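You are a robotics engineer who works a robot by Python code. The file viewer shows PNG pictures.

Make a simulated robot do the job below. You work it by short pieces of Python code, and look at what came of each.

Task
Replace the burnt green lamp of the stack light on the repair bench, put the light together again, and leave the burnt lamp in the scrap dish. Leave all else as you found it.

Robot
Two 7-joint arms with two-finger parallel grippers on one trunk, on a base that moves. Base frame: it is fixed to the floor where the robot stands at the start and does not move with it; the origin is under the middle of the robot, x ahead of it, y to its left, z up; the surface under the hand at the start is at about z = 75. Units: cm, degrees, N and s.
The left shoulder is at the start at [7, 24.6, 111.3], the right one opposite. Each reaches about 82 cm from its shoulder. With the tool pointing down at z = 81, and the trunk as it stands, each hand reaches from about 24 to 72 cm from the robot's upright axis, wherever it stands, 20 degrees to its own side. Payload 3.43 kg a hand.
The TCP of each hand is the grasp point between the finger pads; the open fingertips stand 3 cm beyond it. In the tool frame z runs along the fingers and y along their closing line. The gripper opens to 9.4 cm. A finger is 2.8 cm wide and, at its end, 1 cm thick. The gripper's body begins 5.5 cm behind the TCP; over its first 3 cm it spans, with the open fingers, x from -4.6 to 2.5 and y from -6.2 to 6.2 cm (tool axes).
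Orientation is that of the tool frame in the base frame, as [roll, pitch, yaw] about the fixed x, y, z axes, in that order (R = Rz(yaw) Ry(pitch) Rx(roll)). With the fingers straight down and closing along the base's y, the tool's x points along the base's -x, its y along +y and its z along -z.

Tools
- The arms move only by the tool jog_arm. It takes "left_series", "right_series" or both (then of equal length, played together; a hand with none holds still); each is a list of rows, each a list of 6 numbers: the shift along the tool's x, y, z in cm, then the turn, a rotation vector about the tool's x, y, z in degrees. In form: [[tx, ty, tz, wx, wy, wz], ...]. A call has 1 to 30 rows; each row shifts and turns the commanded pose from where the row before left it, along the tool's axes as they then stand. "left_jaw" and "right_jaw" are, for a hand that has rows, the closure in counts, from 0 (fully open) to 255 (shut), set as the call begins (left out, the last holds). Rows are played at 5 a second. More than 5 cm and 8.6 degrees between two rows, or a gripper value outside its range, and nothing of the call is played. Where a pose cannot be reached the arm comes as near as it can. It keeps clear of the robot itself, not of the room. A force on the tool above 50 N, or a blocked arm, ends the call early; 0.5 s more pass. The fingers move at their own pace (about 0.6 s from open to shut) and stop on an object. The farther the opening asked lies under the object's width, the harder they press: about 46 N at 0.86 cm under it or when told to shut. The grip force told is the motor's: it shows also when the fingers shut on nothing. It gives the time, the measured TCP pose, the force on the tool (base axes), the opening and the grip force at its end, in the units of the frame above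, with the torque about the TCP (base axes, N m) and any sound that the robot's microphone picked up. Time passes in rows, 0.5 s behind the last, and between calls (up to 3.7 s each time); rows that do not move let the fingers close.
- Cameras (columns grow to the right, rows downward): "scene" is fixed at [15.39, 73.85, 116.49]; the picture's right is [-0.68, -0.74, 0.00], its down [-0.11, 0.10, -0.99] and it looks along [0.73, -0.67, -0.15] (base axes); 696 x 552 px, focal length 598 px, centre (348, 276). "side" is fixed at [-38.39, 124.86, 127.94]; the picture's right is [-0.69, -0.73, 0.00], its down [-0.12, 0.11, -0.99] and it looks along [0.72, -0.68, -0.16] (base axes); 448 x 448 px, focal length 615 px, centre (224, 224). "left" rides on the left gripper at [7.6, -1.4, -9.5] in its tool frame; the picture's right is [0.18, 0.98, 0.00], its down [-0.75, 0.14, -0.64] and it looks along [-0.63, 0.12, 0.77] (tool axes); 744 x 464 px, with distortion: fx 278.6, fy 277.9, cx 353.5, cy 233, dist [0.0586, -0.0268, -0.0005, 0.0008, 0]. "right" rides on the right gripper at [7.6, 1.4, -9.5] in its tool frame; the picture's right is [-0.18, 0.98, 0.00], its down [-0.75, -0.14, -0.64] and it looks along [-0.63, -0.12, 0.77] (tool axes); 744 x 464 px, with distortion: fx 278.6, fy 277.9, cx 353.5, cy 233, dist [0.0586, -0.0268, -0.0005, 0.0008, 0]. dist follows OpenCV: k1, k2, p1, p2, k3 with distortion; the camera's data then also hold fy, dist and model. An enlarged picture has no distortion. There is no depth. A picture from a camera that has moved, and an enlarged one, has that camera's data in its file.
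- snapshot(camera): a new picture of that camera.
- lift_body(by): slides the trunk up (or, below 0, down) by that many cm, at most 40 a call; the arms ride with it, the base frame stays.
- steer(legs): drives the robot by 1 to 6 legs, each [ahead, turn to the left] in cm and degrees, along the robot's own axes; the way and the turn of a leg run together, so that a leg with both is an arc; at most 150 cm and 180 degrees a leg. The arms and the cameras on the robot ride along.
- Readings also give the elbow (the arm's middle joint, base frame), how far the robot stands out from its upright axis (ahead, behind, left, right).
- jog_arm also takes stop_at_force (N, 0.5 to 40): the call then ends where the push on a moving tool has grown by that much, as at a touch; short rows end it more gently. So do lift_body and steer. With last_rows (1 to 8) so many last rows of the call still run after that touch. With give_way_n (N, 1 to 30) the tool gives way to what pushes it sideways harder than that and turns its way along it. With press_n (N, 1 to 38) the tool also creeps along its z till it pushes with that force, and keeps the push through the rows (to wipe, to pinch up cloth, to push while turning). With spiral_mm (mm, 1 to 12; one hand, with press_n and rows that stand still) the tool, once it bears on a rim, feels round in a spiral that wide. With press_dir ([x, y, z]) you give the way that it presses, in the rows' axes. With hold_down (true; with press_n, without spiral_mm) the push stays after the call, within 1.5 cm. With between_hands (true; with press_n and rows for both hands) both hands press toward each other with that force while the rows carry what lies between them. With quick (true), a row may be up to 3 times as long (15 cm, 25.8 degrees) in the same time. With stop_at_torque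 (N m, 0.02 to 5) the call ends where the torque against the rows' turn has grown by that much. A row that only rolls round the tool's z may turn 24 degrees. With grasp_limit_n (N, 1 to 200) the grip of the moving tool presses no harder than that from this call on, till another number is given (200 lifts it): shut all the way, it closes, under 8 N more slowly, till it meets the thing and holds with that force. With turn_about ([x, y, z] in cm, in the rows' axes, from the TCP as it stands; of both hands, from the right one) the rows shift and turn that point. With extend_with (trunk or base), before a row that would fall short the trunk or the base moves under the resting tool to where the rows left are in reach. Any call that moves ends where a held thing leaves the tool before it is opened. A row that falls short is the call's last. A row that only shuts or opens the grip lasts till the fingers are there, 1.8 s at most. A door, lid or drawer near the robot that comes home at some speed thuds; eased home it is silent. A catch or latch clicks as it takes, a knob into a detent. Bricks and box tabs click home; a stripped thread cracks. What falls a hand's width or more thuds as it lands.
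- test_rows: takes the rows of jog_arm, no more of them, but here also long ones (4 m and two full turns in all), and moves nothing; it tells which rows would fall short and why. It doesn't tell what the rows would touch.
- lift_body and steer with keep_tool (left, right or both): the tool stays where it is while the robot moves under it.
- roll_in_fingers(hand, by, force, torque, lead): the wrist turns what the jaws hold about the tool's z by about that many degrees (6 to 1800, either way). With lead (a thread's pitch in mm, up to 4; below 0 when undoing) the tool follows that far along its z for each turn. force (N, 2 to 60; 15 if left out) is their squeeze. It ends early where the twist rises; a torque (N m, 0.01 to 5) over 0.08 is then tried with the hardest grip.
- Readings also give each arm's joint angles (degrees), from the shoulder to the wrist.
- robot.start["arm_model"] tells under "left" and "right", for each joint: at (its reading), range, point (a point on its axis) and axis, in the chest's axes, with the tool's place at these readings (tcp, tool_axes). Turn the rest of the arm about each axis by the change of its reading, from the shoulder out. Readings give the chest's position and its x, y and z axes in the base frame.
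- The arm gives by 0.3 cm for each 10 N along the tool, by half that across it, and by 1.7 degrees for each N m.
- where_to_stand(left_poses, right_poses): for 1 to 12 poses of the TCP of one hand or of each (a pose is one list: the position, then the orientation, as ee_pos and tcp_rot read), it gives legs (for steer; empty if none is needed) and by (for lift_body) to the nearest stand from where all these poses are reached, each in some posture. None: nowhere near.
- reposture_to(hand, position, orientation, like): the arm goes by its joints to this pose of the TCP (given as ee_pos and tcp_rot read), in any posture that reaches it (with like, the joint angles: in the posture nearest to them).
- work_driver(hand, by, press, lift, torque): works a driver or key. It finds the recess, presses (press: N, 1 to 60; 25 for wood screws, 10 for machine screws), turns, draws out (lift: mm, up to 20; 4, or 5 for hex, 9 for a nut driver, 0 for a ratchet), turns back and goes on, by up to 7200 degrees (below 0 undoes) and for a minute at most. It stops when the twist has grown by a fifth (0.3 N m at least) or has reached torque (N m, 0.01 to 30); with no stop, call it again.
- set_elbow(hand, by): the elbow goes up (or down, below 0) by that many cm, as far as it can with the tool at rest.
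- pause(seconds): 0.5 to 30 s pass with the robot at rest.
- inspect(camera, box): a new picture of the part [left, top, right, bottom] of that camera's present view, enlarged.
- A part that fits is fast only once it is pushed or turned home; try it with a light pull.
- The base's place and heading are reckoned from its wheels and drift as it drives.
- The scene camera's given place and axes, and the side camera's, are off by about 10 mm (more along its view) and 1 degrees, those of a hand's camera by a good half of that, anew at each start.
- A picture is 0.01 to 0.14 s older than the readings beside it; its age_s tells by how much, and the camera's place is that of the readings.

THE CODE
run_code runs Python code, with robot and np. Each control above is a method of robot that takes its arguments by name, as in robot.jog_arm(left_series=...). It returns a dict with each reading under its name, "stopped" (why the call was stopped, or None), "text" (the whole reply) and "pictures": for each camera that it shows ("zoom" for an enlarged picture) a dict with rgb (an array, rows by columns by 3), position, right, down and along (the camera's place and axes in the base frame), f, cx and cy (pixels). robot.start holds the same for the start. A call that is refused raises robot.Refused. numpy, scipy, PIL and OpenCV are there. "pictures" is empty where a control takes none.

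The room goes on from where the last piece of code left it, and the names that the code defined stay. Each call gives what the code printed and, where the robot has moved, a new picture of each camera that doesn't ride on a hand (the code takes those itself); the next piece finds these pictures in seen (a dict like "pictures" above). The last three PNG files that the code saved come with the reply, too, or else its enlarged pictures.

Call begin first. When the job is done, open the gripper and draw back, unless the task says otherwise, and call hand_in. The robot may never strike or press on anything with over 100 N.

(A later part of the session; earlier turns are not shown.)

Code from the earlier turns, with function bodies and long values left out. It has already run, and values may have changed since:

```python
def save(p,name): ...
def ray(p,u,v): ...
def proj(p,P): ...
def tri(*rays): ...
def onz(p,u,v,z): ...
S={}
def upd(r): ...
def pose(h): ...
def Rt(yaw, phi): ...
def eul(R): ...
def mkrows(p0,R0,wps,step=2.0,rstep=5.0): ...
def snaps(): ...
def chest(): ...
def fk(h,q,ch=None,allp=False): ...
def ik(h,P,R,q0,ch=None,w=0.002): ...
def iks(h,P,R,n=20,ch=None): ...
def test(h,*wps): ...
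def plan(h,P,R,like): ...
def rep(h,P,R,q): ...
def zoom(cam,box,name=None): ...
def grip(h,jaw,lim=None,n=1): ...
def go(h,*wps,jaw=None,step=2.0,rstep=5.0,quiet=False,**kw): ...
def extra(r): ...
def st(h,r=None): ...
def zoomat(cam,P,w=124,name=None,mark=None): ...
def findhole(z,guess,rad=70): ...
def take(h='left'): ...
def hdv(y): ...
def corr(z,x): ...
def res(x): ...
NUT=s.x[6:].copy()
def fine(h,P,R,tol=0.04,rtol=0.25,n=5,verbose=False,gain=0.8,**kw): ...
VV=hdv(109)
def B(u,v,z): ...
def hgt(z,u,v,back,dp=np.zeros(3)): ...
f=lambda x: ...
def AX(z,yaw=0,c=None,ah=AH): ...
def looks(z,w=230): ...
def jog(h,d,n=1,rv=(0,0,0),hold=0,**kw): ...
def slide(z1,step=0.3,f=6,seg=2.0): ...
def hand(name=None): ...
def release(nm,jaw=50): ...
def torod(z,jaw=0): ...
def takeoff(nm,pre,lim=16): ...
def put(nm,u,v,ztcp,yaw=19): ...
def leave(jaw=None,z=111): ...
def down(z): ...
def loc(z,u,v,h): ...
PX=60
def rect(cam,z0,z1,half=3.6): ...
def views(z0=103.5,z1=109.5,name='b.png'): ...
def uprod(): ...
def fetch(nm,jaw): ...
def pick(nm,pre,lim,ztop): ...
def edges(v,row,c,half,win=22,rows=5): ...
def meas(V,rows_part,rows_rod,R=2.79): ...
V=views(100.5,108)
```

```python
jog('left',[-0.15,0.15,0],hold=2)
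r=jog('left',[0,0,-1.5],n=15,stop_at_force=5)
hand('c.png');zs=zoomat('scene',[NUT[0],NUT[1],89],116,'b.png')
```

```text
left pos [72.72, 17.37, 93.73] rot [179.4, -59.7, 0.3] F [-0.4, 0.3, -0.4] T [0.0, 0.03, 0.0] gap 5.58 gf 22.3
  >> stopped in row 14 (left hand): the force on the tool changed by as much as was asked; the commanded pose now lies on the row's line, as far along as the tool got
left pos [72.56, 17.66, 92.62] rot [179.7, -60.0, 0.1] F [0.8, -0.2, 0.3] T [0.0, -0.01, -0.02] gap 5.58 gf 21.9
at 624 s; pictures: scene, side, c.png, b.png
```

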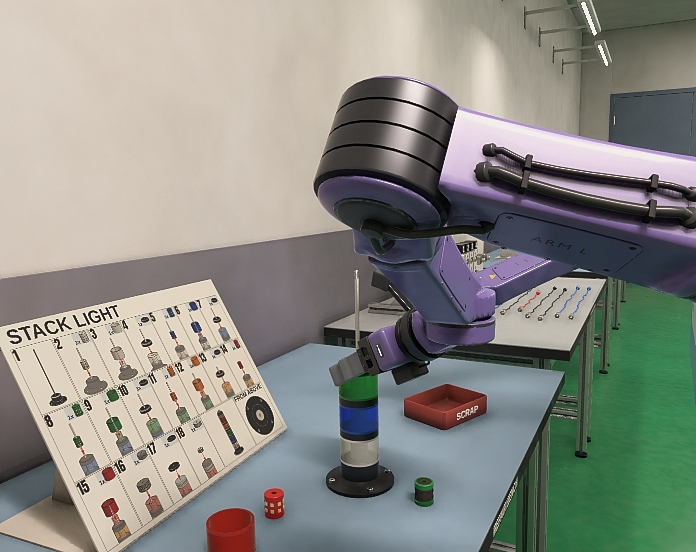

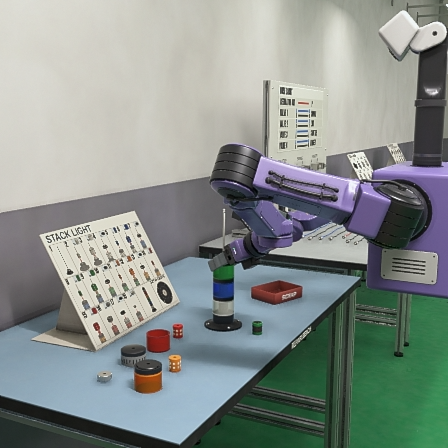

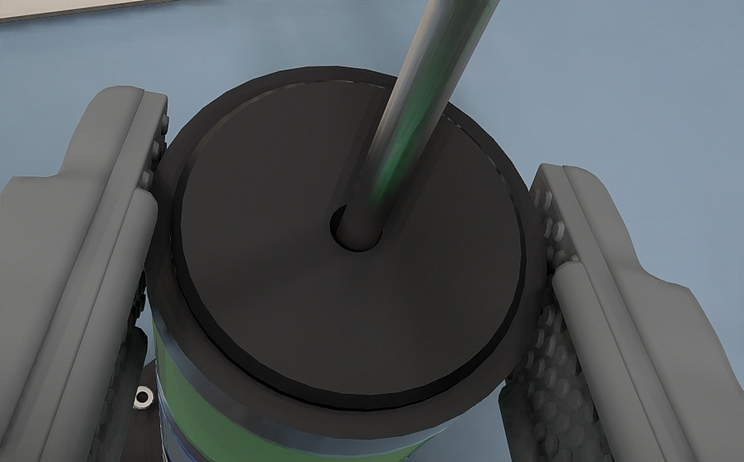

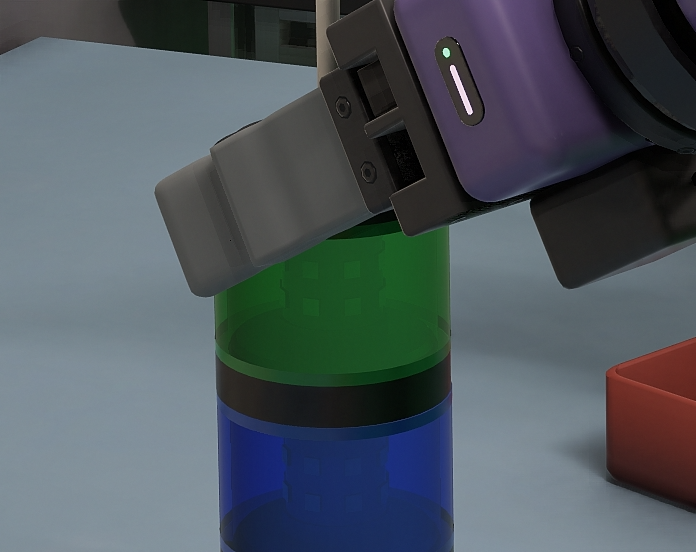

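```python
grip('left',30,n=2)
uprod()
zs=zoomat('scene',[NUT[0],NUT[1],90.5],116,'c.png')
z=fetch('olamp',110)
```

```text
left pos [72.57, 17.66, 92.6] rot [179.7, -60.0, 0.1] F [-0.3, 1.0, -0.6] T [-0.03, 0.01, -0.01] gap 8.29 gf 0.1
left pos [72.58, 17.59, 111.18] rot [179.8, -60.0, 0.1] F [0.2, 0.4, 0.1] T [-0.01, 0.01, 0.04] gap 8.29 gf 0.0
left pos [58.65, 45.08, 83.83] rot [179.5, -60.1, 19.4] F [-0.3, 0.4, 0.5] T [0.02, 0.01, -0.01] gap 5.39 gf 0.1
left pos [58.71, 45.09, 83.63] rot [-179.4, -59.9, 18.6] F [-0.3, -0.3, -0.9] T [0.01, 0.01, 0.02] gap 5.39 gf 0.0
left pos [58.6, 44.86, 78.18] rot [179.6, -60.1, 19.4] F [0.9, -0.4, -0.3] T [-0.01, 0.0, 0.02] gap 5.39 gf 0.1
[58.57 45.08 77.99]
at 641 s; pictures: scene, side, c.png, a.png, b.png
```

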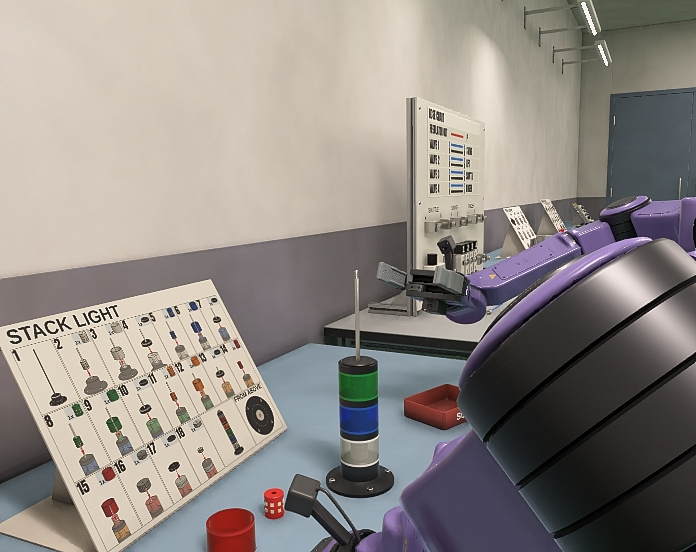

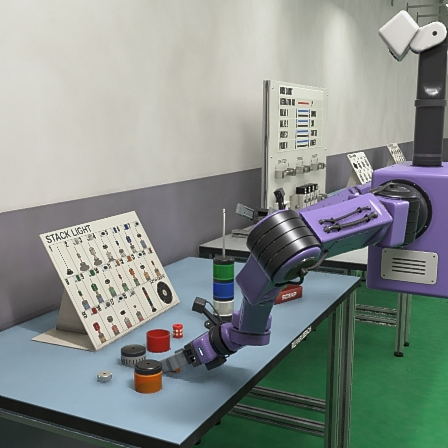

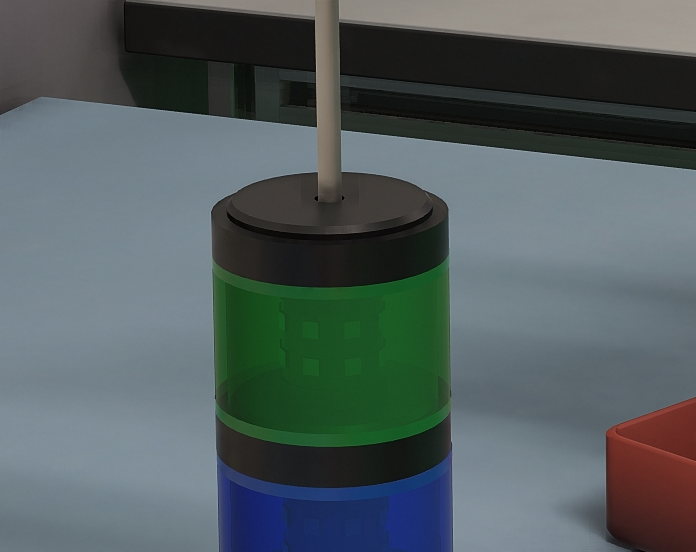

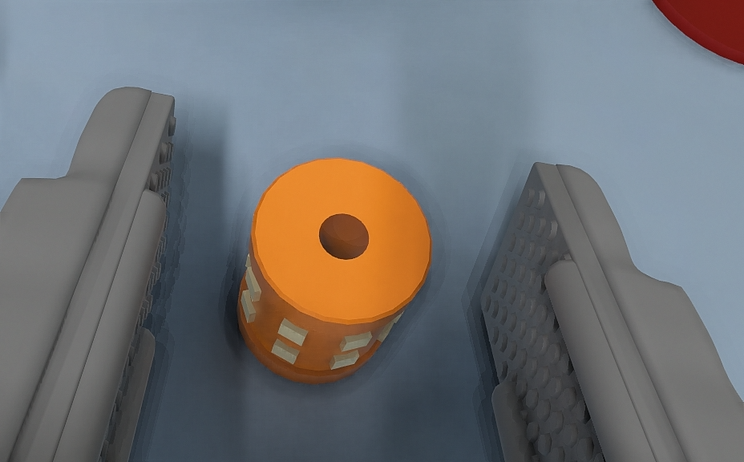

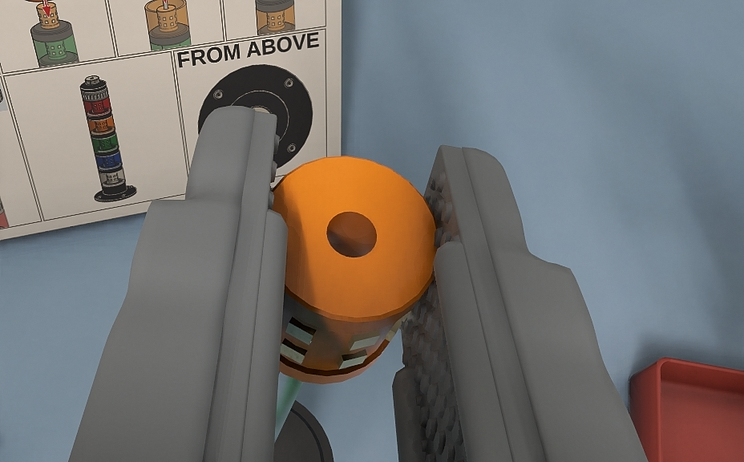

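```python
jog('left',0.08*VV)
pick('olamp',170,20,112)
leave(z=112)
hand('c.png');V=views(103.5,111)
```

```text
left pos [58.44, 44.98, 77.99] rot [179.6, -60.1, 19.3] F [0.3, -0.2, 0.3] T [0.03, -0.02, -0.02] gap 5.39 gf 0.1
left pos [58.45, 45.0, 78.04] rot [179.6, -60.1, 19.3] F [-0.8, 0.8, -0.4] T [-0.03, -0.02, 0.03] gap 3.41 gf 0.0
left pos [58.47, 45.02, 78.03] rot [179.6, -60.1, 19.3] F [-0.7, 0.3, 0.4] T [0.0, -0.02, 0.01] gap 2.33 gf 18.2
left pos [58.68, 44.98, 79.93] rot [179.7, -59.8, 19.3] F [-1.4, -0.7, -0.8] T [0.01, 0.02, -0.01] gap 2.33 gf 18.1
left pos [72.27, 17.35, 112.07] rot [179.5, -60.3, 0.1] F [-1.2, -0.2, -0.4] T [0.0, -0.03, -0.01] gap 2.33 gf 18.4
at 653 s; pictures: scene, side, a.png, c.png, b.png
```

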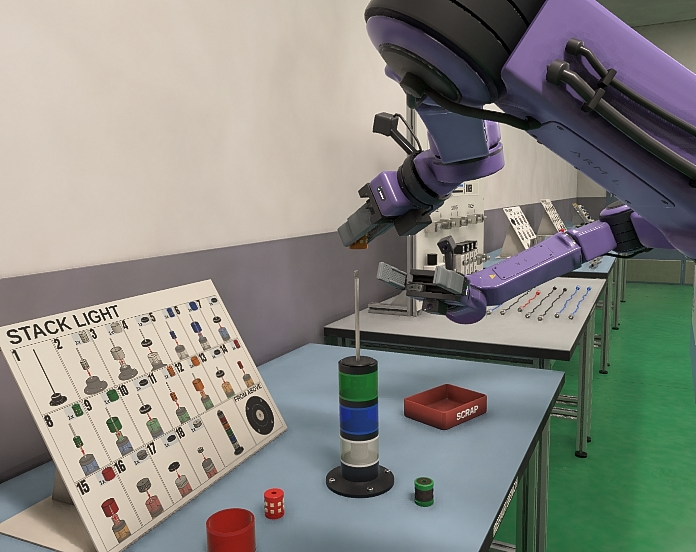

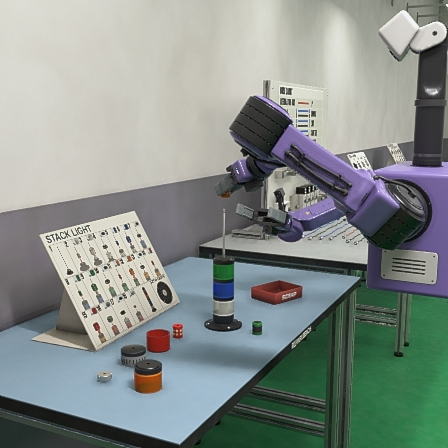

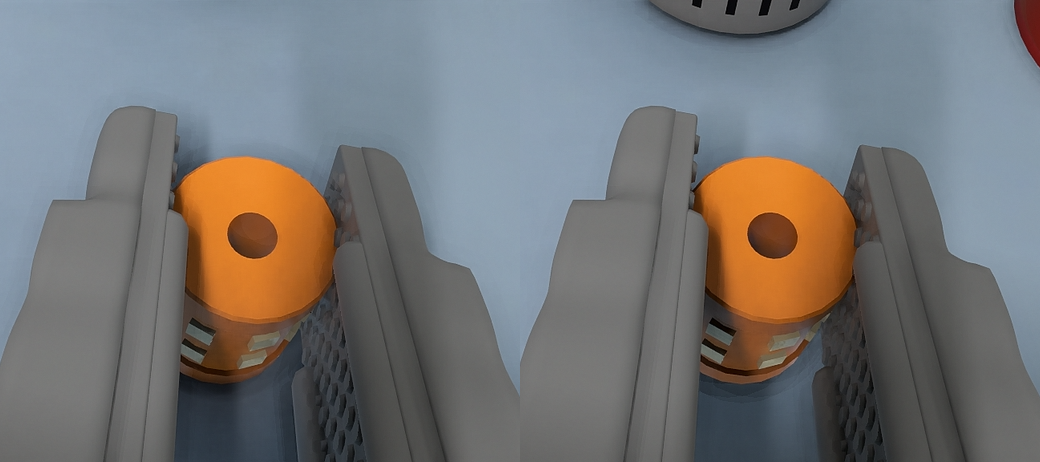

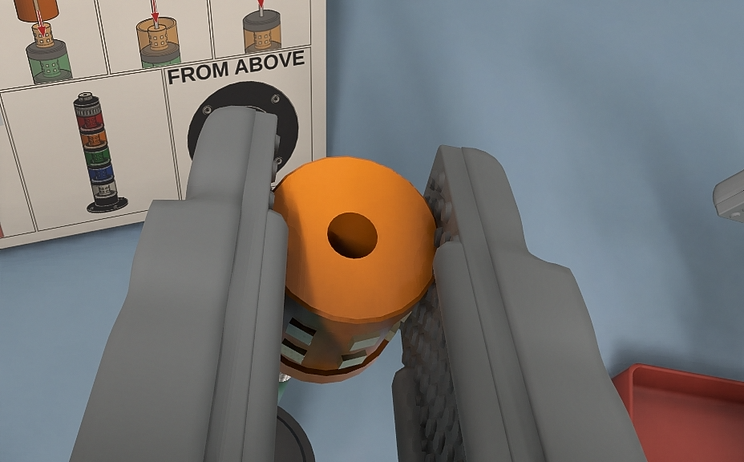

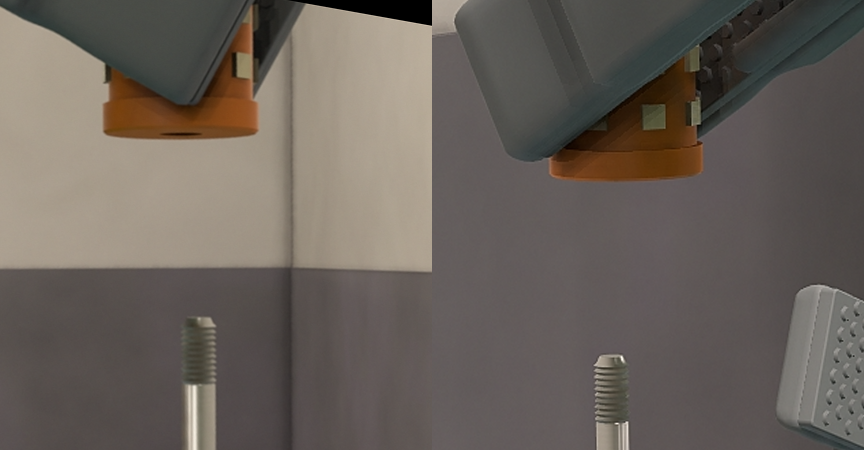

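```python
jog('left',[0.26,0.17,-1.3],n=5)
jog('left',[0,0,-1.3],n=6,hold=1,stop_at_force=3)
V=views(103,108.5)
def meas(V,rows_part,rows_rod,R=2.79):
    off=[]
    for k,(v,rp,rr_) in enumerate(zip(V,rows_part,rows_rod)):
        c0=199.5 if k==0 else 179+0.022*(rr_-(v[2][0]-105.1)*PX)
        a=edges(v,rr_,c0,0.29,win=6);c=np.mean(a);b=edges(v,rp,c,R,win=25,rows=3)
        lean=(0.005 if k==0 else 0.022)*(rp-rr_)
        off.append((np.mean(b)-c-lean)/PX);print('  rod',np.round(a,1),'part',np.round(b,1),'w',round((b[1]-b[0])/PX,2))
    xy=np.linalg.solve(np.array([v[3][:2] for v in V]),off);print('  offset xy',xy);return xy
meas(V,(125,163),(260,300),1.28)
```

```text
left pos [72.71, 17.77, 110.7] rot [179.5, -60.3, 0.1] F [0.4, -0.6, 0.2] T [0.0, 0.01, 0.0] gap 2.33 gf 18.4
left pos [72.54, 17.7, 109.4] rot [179.6, -60.4, 0.1] F [-0.5, 0.0, 0.5] T [0.02, -0.02, -0.02] gap 2.33 gf 17.6
  rod [187.9 215.5] part [126.5 281.6] w 2.58
  rod [164.1 196.4] part [ 91.9 241.5] w 2.49
  offset xy [-0.    0.25]
at 656 s; pictures: scene, side, b.png
```

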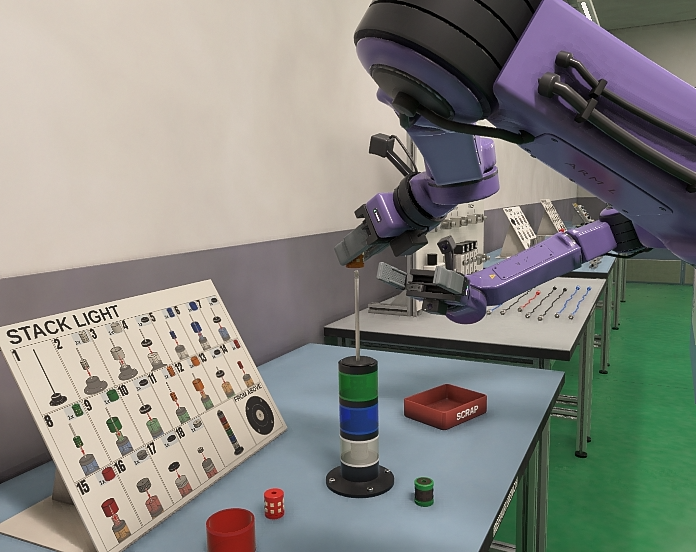

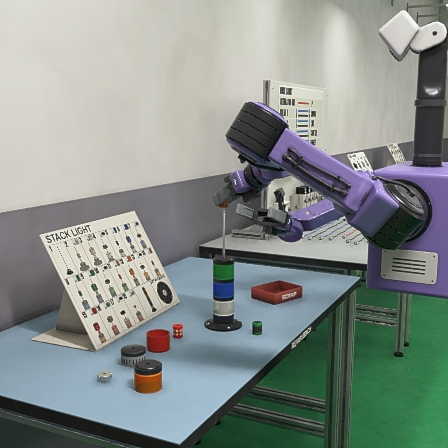

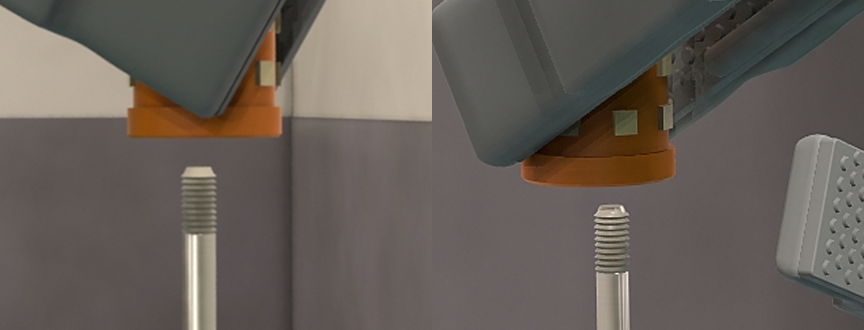

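```python
jog('left',[-0.03,-0.18,-0.2],hold=1)
V=views(103,108.5,'a.png');meas(V,(135,175),(210,250),1.28)
r=jog('left',[0,0,-1.4],n=14,stop_at_force=3)
V=views(103,108.5);hand('c.png')
```

```text
left pos [72.44, 17.72, 109.13] rot [179.6, -60.3, 0.1] F [0.8, -0.2, 0.0] T [0.02, 0.01, 0.02] gap 2.33 gf 18.0
  rod [181.2 215. ] part [120.  275.4] w 2.59
  rod [163.  196.7] part [104.7 250.1] w 2.42
  offset xy [-0.01  0.02]
left pos [72.5, 17.45, 107.79] rot [179.6, -60.4, 0.0] F [0.7, -0.3, -0.4] T [0.01, 0.01, 0.0] gap 2.33 gf 18.2
at 660 s; pictures: scene, side, a.png, b.png, c.png
```

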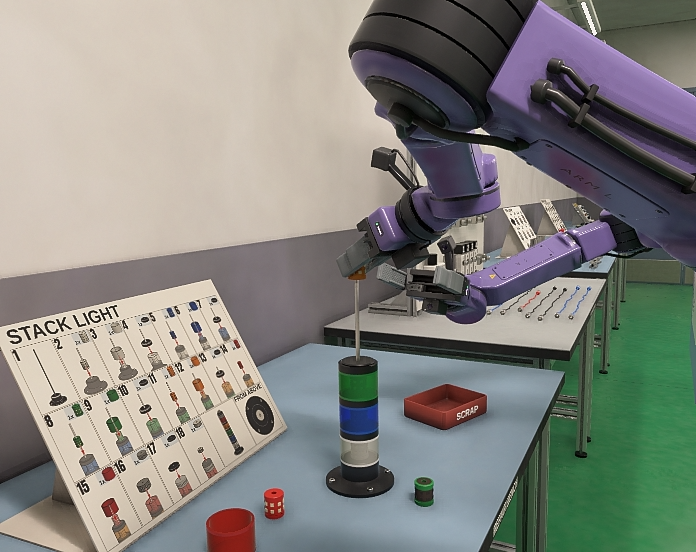

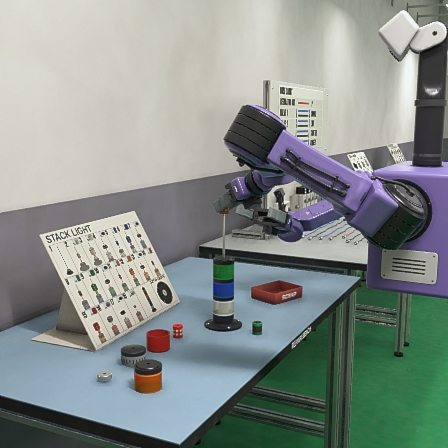

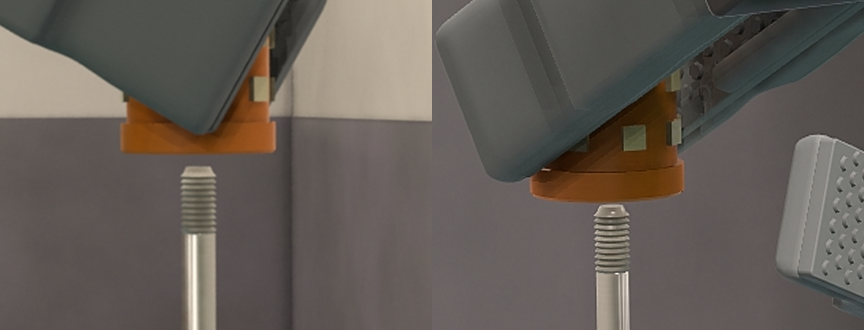

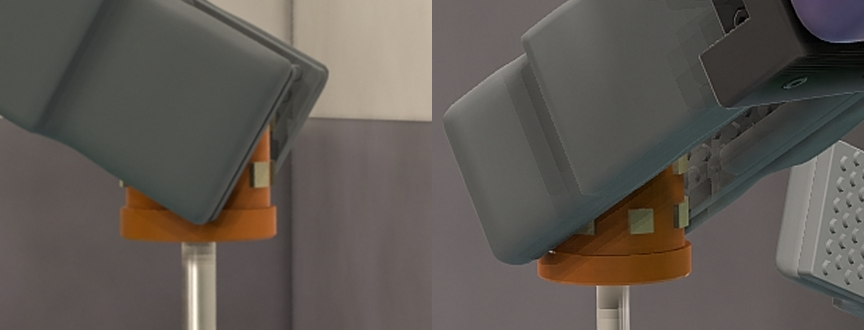

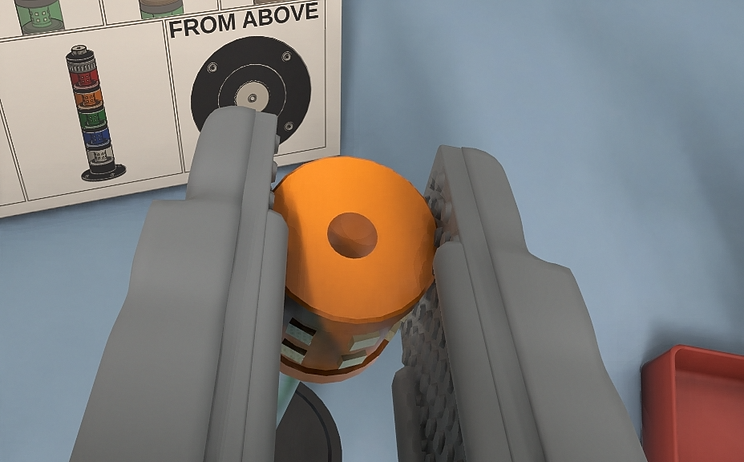

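```python
slide(97.2,step=0.4,seg=3,f=5)
assert S['left_ee_pos'][2]<97.7
r=jog('left',[0,0,-1.7],n=15,stop_at_force=4)
assert r['stopped'] and abs(S['left_ee_pos'][2]-96.2)<0.35
grip('left',110,n=2)
uprod()
zs=zoomat('scene',[NUT[0],NUT[1],94],116,'c.png')
z=fetch('org',30)
```

```text
left pos [72.46, 17.51, 104.66] rot [179.5, -60.3, 0.1] F [0.6, -0.5, 0.7] T [-0.01, 0.01, 0.01] gap 2.33 gf 18.6
left pos [72.43, 17.51, 101.67] rot [179.6, -60.3, 0.1] F [0.1, 1.2, -0.4] T [0.0, 0.0, 0.01] gap 2.33 gf 18.2
left pos [72.5, 17.61, 98.66] rot [179.6, -60.4, 0.0] F [-0.1, -1.0, 0.1] T [0.01, -0.03, 0.02] gap 2.33 gf 18.2
left pos [72.46, 17.62, 97.11] rot [179.6, -60.3, 0.0] F [-0.4, 0.2, -0.4] T [-0.01, -0.01, -0.02] gap 2.33 gf 18.2
  >> stopped in row 12 (left hand): the force on the tool changed by as much as was asked; the commanded pose now lies on the row's line, as far along as the tool got
left pos [72.48, 17.54, 96.14] rot [179.9, -60.4, -0.1] F [-0.5, 0.5, 1.3] T [-0.03, 0.0, -0.01] gap 2.33 gf 17.5
left pos [72.49, 17.53, 96.12] rot [180.0, -60.4, -0.2] F [0.2, 0.3, 0.5] T [0.03, -0.02, 0.01] gap 5.33 gf 0.0
left pos [72.46, 17.52, 110.95] rot [179.9, -60.4, -0.1] F [-0.1, -0.3, -0.2] T [-0.05, -0.02, 0.02] gap 5.33 gf 0.2
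left pos [55.76, 54.58, 85.69] rot [-179.4, -59.7, 18.6] F [0.4, -0.3, 0.1] T [0.01, -0.03, 0.01] gap 8.23 gf 0.0
left pos [55.51, 54.57, 85.19] rot [179.7, -60.0, 19.4] F [0.5, -0.6, 0.2] T [0.04, -0.02, 0.01] gap 8.23 gf 0.0
left pos [55.44, 54.66, 79.56] rot [-179.7, -59.9, 18.2] F [0.8, 0.3, -0.3] T [-0.01, 0.01, 0.01] gap 8.23 gf 0.0
[55.55 54.57 79.54]
at 687 s; pictures: scene, side, c.png, a.png, b.png
```

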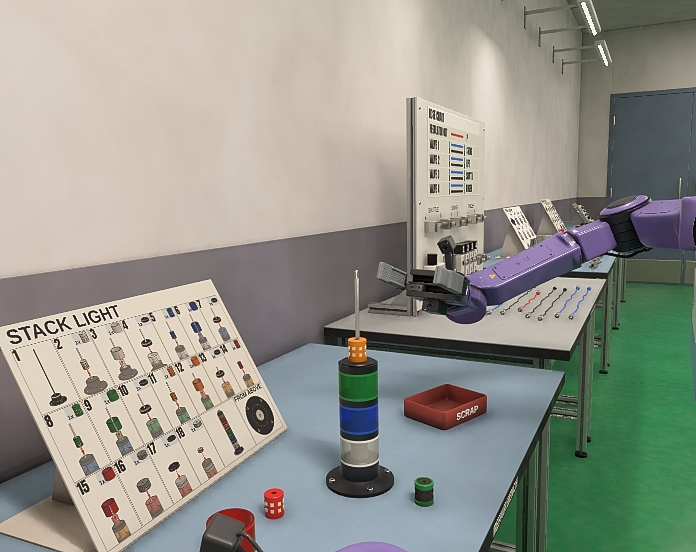

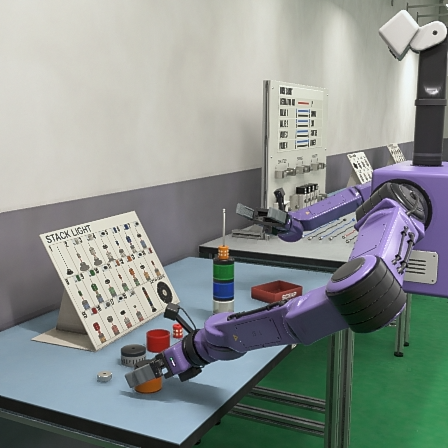

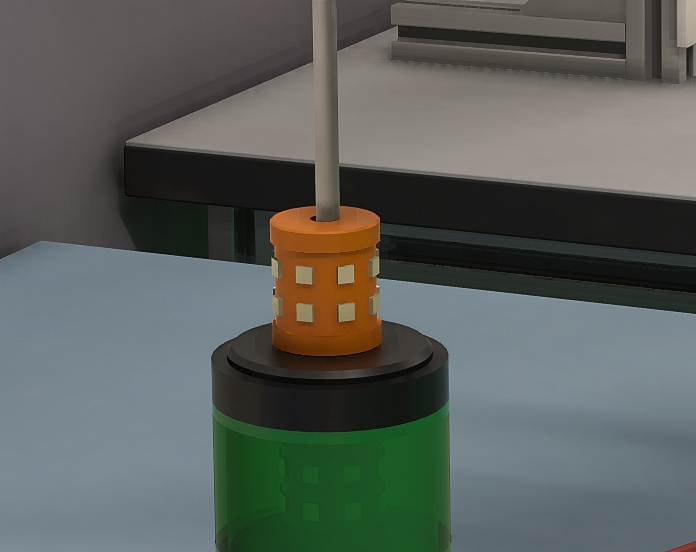

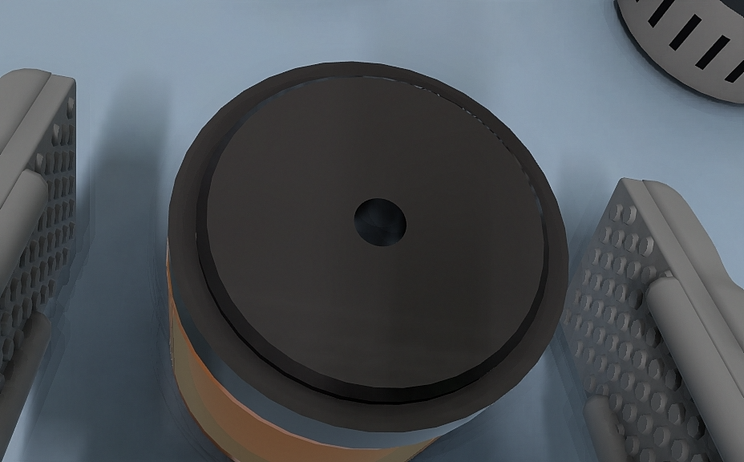

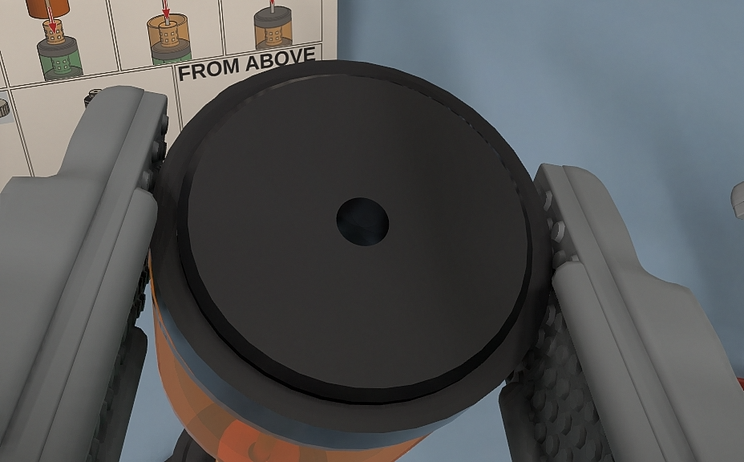

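```python
print(S['left_joint angles'],S['left_elbow'])
jog('left',-0.2*VV,hold=1)
pick('org',90,22,112)
leave(z=113)
print(S['left_joint angles'],S['left_elbow'])
hand('c.png');V=views(103.5,111)
```

```text
[135.0, 105.8, 11.2, 118.3, -15.0, 28.6, 74.1] [9.74, 51.21, 104.11]
left pos [55.4, 54.72, 79.6] rot [-179.6, -59.9, 18.2] F [0.2, -0.2, -0.2] T [-0.01, 0.03, 0.0] gap 8.23 gf 0.0
left pos [55.4, 54.54, 79.5] rot [-179.6, -59.9, 18.2] F [-0.5, 0.7, 0.4] T [0.0, 0.01, 0.04] gap 6.24 gf 0.2
left pos [55.41, 54.55, 79.49] rot [-179.7, -59.9, 18.3] F [-0.3, 0.6, 0.6] T [-0.02, -0.02, 0.0] gap 5.59 gf 22.1
left pos [55.46, 54.55, 81.52] rot [-179.7, -59.9, 18.3] F [-0.2, -0.1, -1.0] T [0.01, 0.03, 0.02] gap 5.59 gf 22.6
left pos [73.11, 17.46, 112.96] rot [-179.8, -60.2, 0.1] F [0.0, 0.0, -1.3] T [0.0, 0.03, -0.04] gap 5.59 gf 22.6
[130.3, 31.7, 71.2, 117.4, 42.3, 67.5, 65.1] [36.9, 44.36, 127.0]
at 699 s; pictures: scene, side, a.png, c.png, b.png
```

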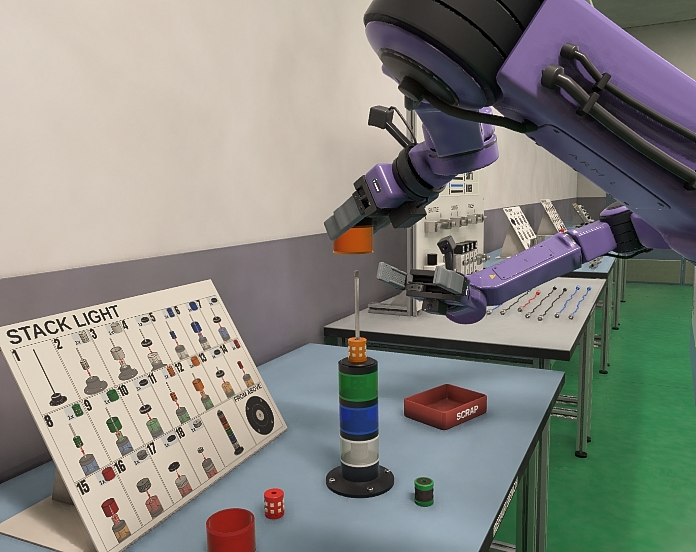

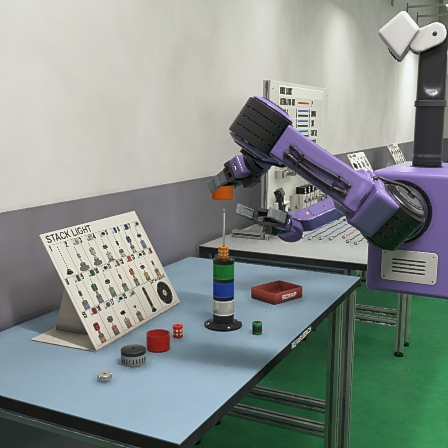

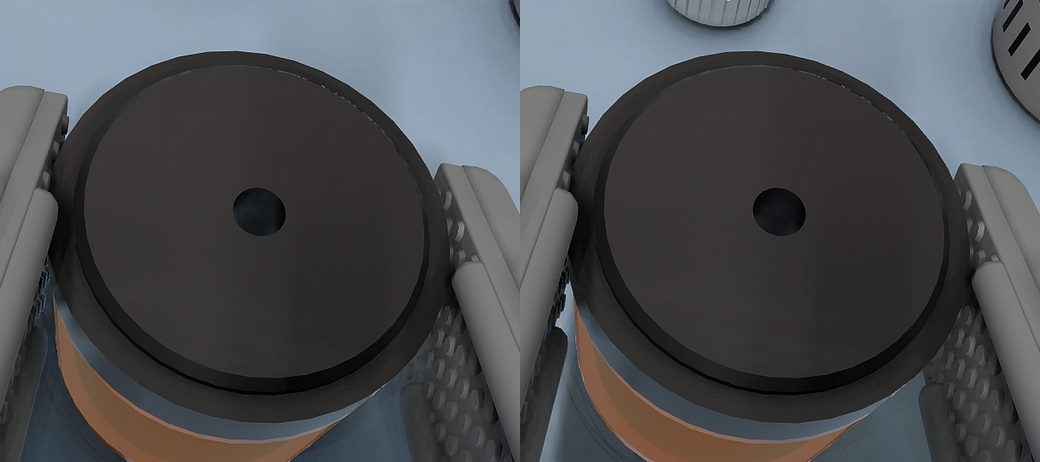

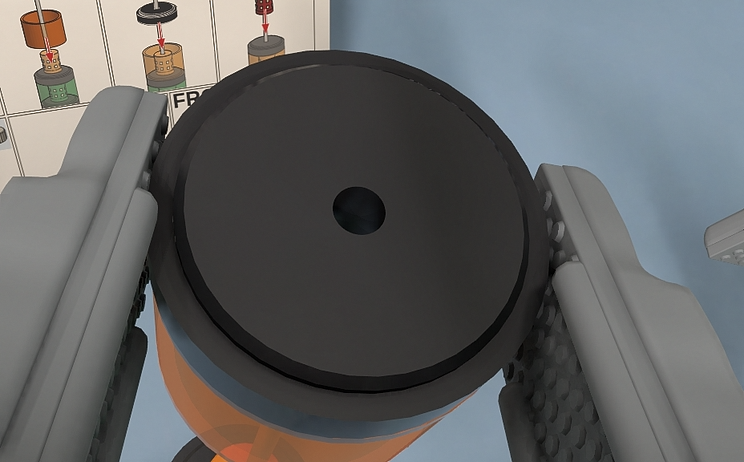

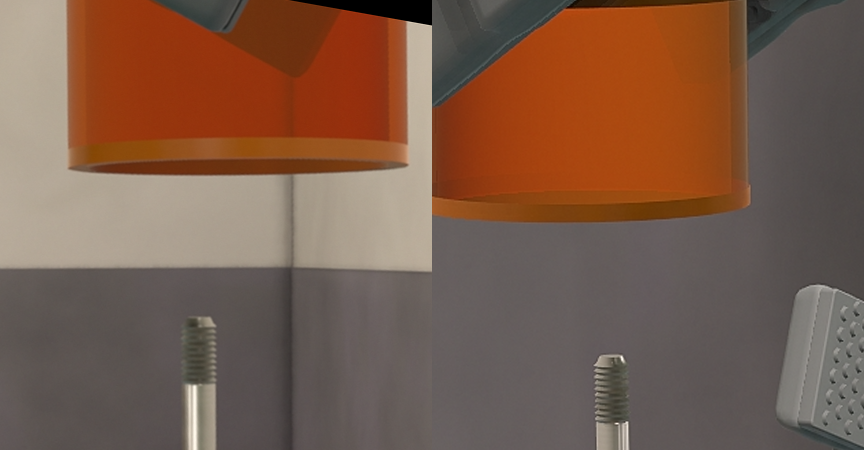

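```python
jog('left',[-0.66,0.08,-1.0],n=4)
r=jog('left',[0,0,-4.4],n=12,hold=1,stop_at_force=3)
hand('c.png');V=views(100.5,108);meas(V,(270,320),(380,420))
```

```text
left pos [72.2, 17.51, 112.02] rot [-179.8, -60.3, 0.1] F [-0.3, 0.7, -1.8] T [0.04, 0.01, 0.02] gap 5.59 gf 22.6
left pos [72.09, 17.54, 107.65] rot [-179.6, -60.1, 0.0] F [-0.8, -0.5, -0.2] T [-0.02, 0.01, 0.01] gap 5.59 gf 22.7
  rod [184.2 216. ] part [ 10.7 342. ] w 5.52
  rod [167.  199.7] part [ 29.3 361. ] w 5.53
  offset xy [-0.41  0.07]
at 703 s; pictures: scene, side, c.png, b.png
```

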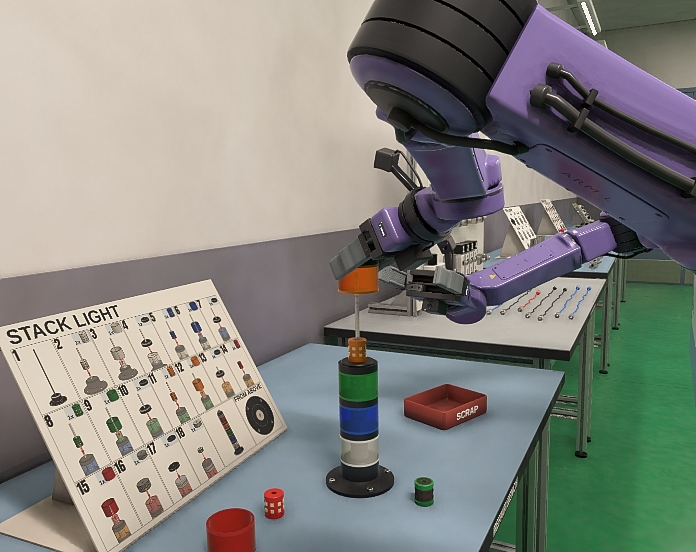

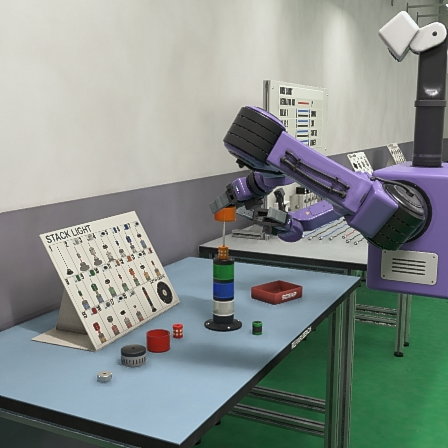

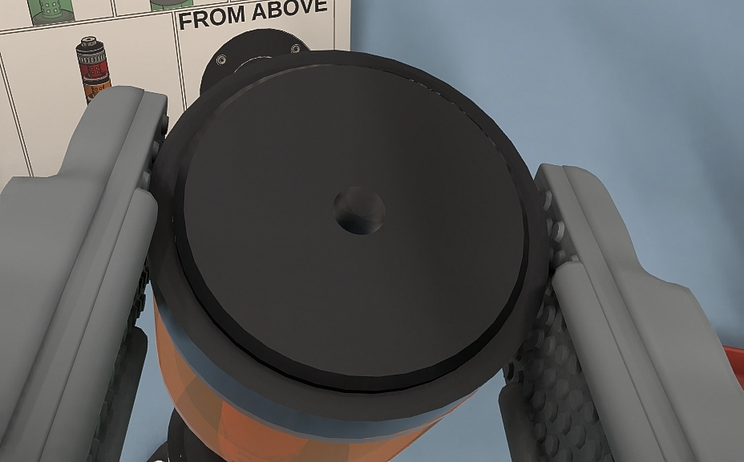

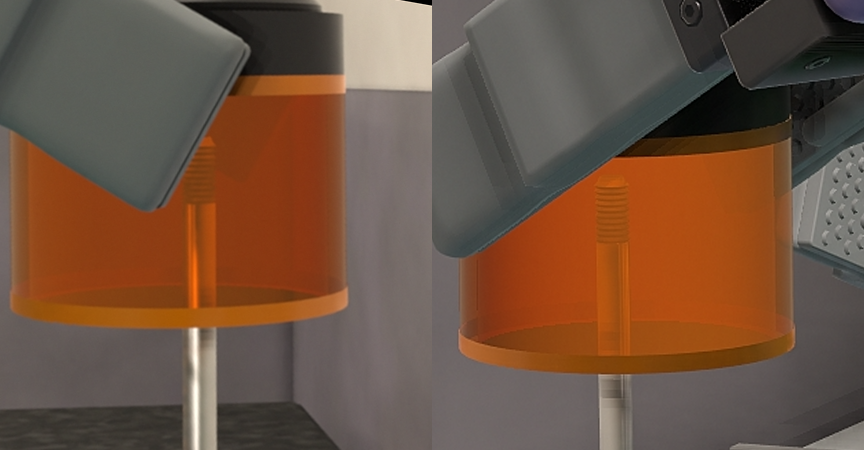

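```python
jog('left',[0.34,-0.05,-0.1],n=3,hold=1)
V=views(100.5,108);meas(V,(270,320),(380,420))
```

```text
left pos [72.39, 17.48, 107.53] rot [-179.8, -60.1, 0.0] F [0.8, -0.3, -1.0] T [0.01, -0.02, -0.01] gap 5.59 gf 22.3
  rod [182.3 216.2] part [ 27.6 364.7] w 5.62
  rod [167.  199.9] part [ 17.8 350.5] w 5.54
  offset xy [-0.04 -0.03]
at 704 s; pictures: scene, side, b.png
```

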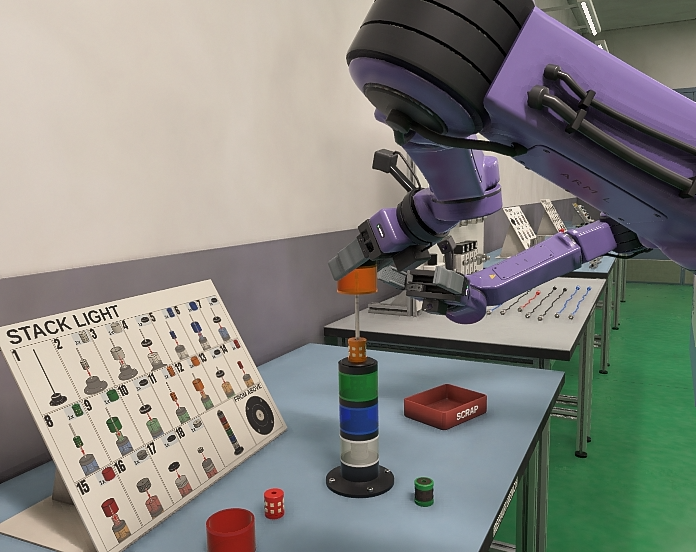

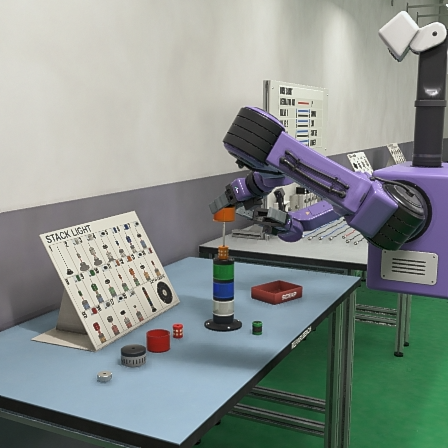

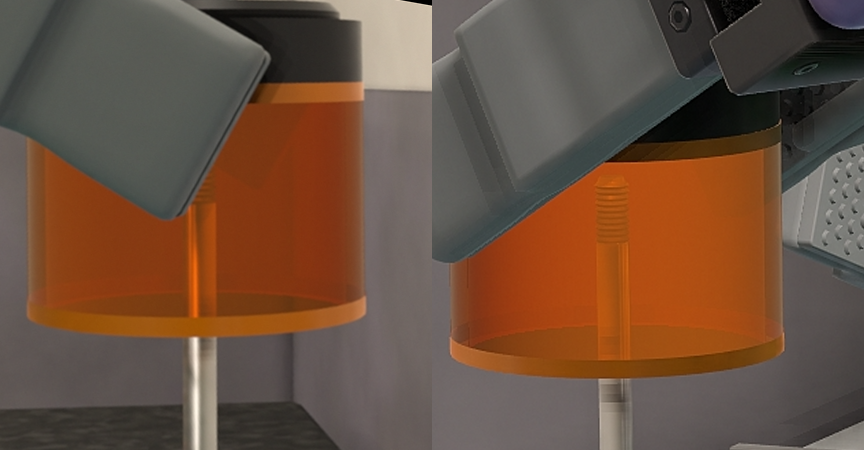

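```python
jog('left',[0.04,0,-0.5],n=5,stop_at_force=3)
V=views(100.5,108,'a.png');meas(V,(290,340),(410,435))
jog('left',[0,0,-0.6],n=6,stop_at_force=3)
hand('c.png');V=views(100.5,108)
```

```text
left pos [72.49, 17.48, 106.88] rot [-179.8, -60.1, 0.0] F [-0.8, 0.8, -0.5] T [-0.01, 0.02, -0.05] gap 5.59 gf 22.6
  rod [182.8 216.8] part [ 32.6 368.8] w 5.6
  rod [167.  196.7] part [ 13.8 345.8] w 5.53
  offset xy [ 0.03 -0.03]
left pos [72.45, 17.5, 106.4] rot [-179.8, -60.1, 0.1] F [0.3, -0.4, -0.7] T [0.01, -0.01, 0.0] gap 5.59 gf 22.6
at 707 s; pictures: scene, side, a.png, c.png, b.png
```

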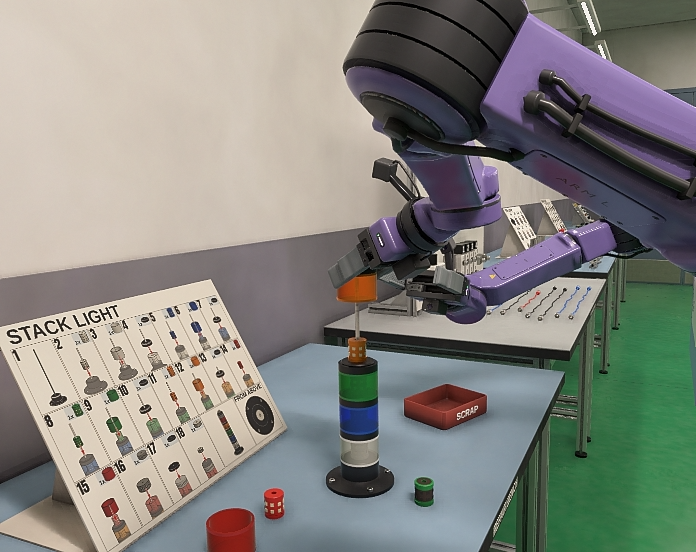

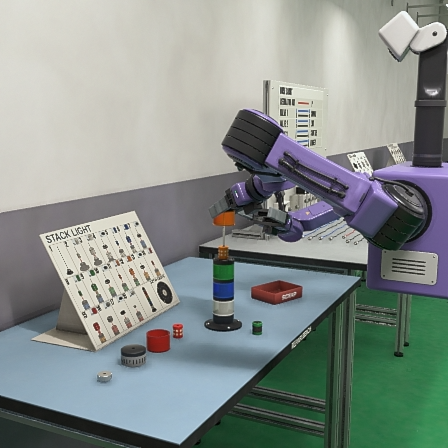

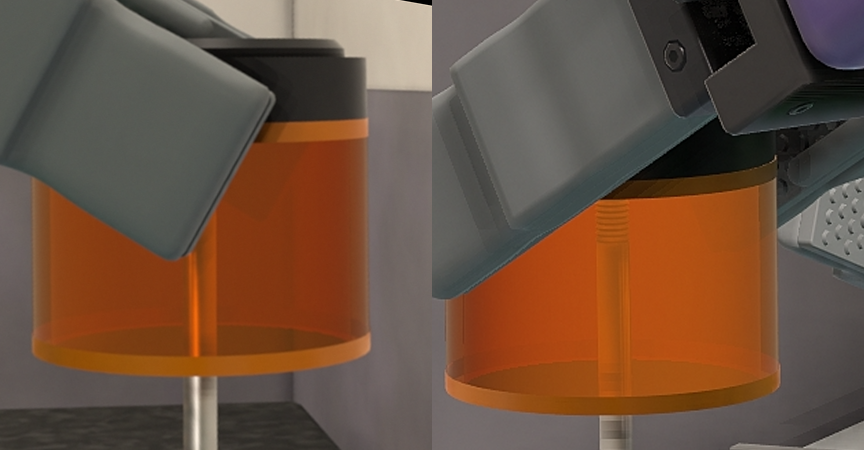

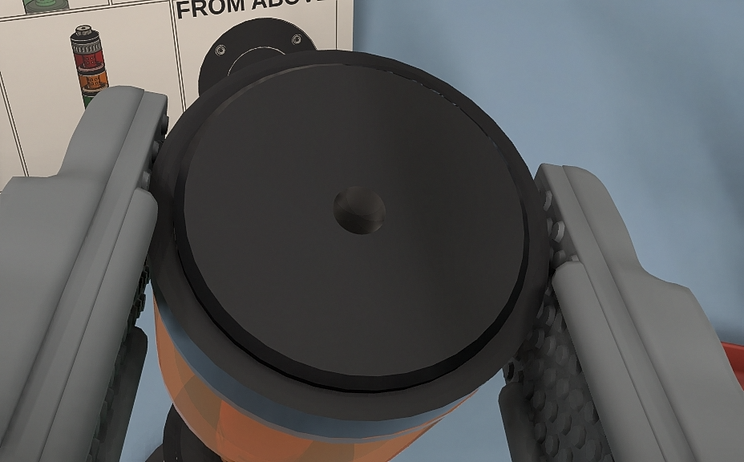

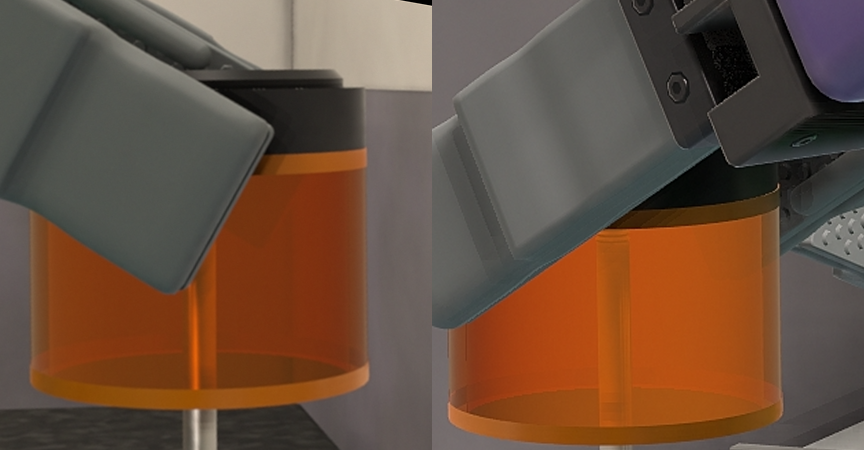

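```python
r=jog('left',[0,0,-1.6],n=8,stop_at_force=3)
hand('a.png')
slide(98.3,step=0.4,seg=3,f=4)
assert S['left_ee_pos'][2]<98.8
r=jog('left',[0,0,-1.5],n=15,stop_at_force=5)
hand('c.png');zs=zoomat('scene',[NUT[0],NUT[1],94],116,'b.png')
```

```text
left pos [72.47, 17.55, 104.85] rot [-179.8, -60.1, 0.1] F [0.2, 0.2, -0.6] T [-0.01, 0.04, -0.01] gap 5.59 gf 23.1
left pos [72.43, 17.75, 101.7] rot [-179.8, -60.1, 0.0] F [-0.2, 0.1, -1.1] T [0.0, -0.02, 0.01] gap 5.59 gf 22.8
left pos [72.34, 17.65, 98.65] rot [-179.8, -60.1, 0.1] F [0.3, 0.7, -0.5] T [0.03, 0.03, -0.02] gap 5.59 gf 22.9
left pos [72.56, 17.62, 98.25] rot [-179.7, -60.2, 0.0] F [0.2, -1.3, -1.0] T [0.0, 0.01, -0.04] gap 5.59 gf 21.8
  >> stopped in row 10 (left hand): the force on the tool changed by as much as was asked; the commanded pose now lies on the row's line, as far along as the tool got
left pos [72.45, 17.46, 97.74] rot [-179.7, -60.2, 0.1] F [-0.9, -0.2, -0.2] T [0.0, 0.06, -0.02] gap 5.59 gf 22.5
at 716 s; pictures: scene, side, a.png, c.png, b.png
```

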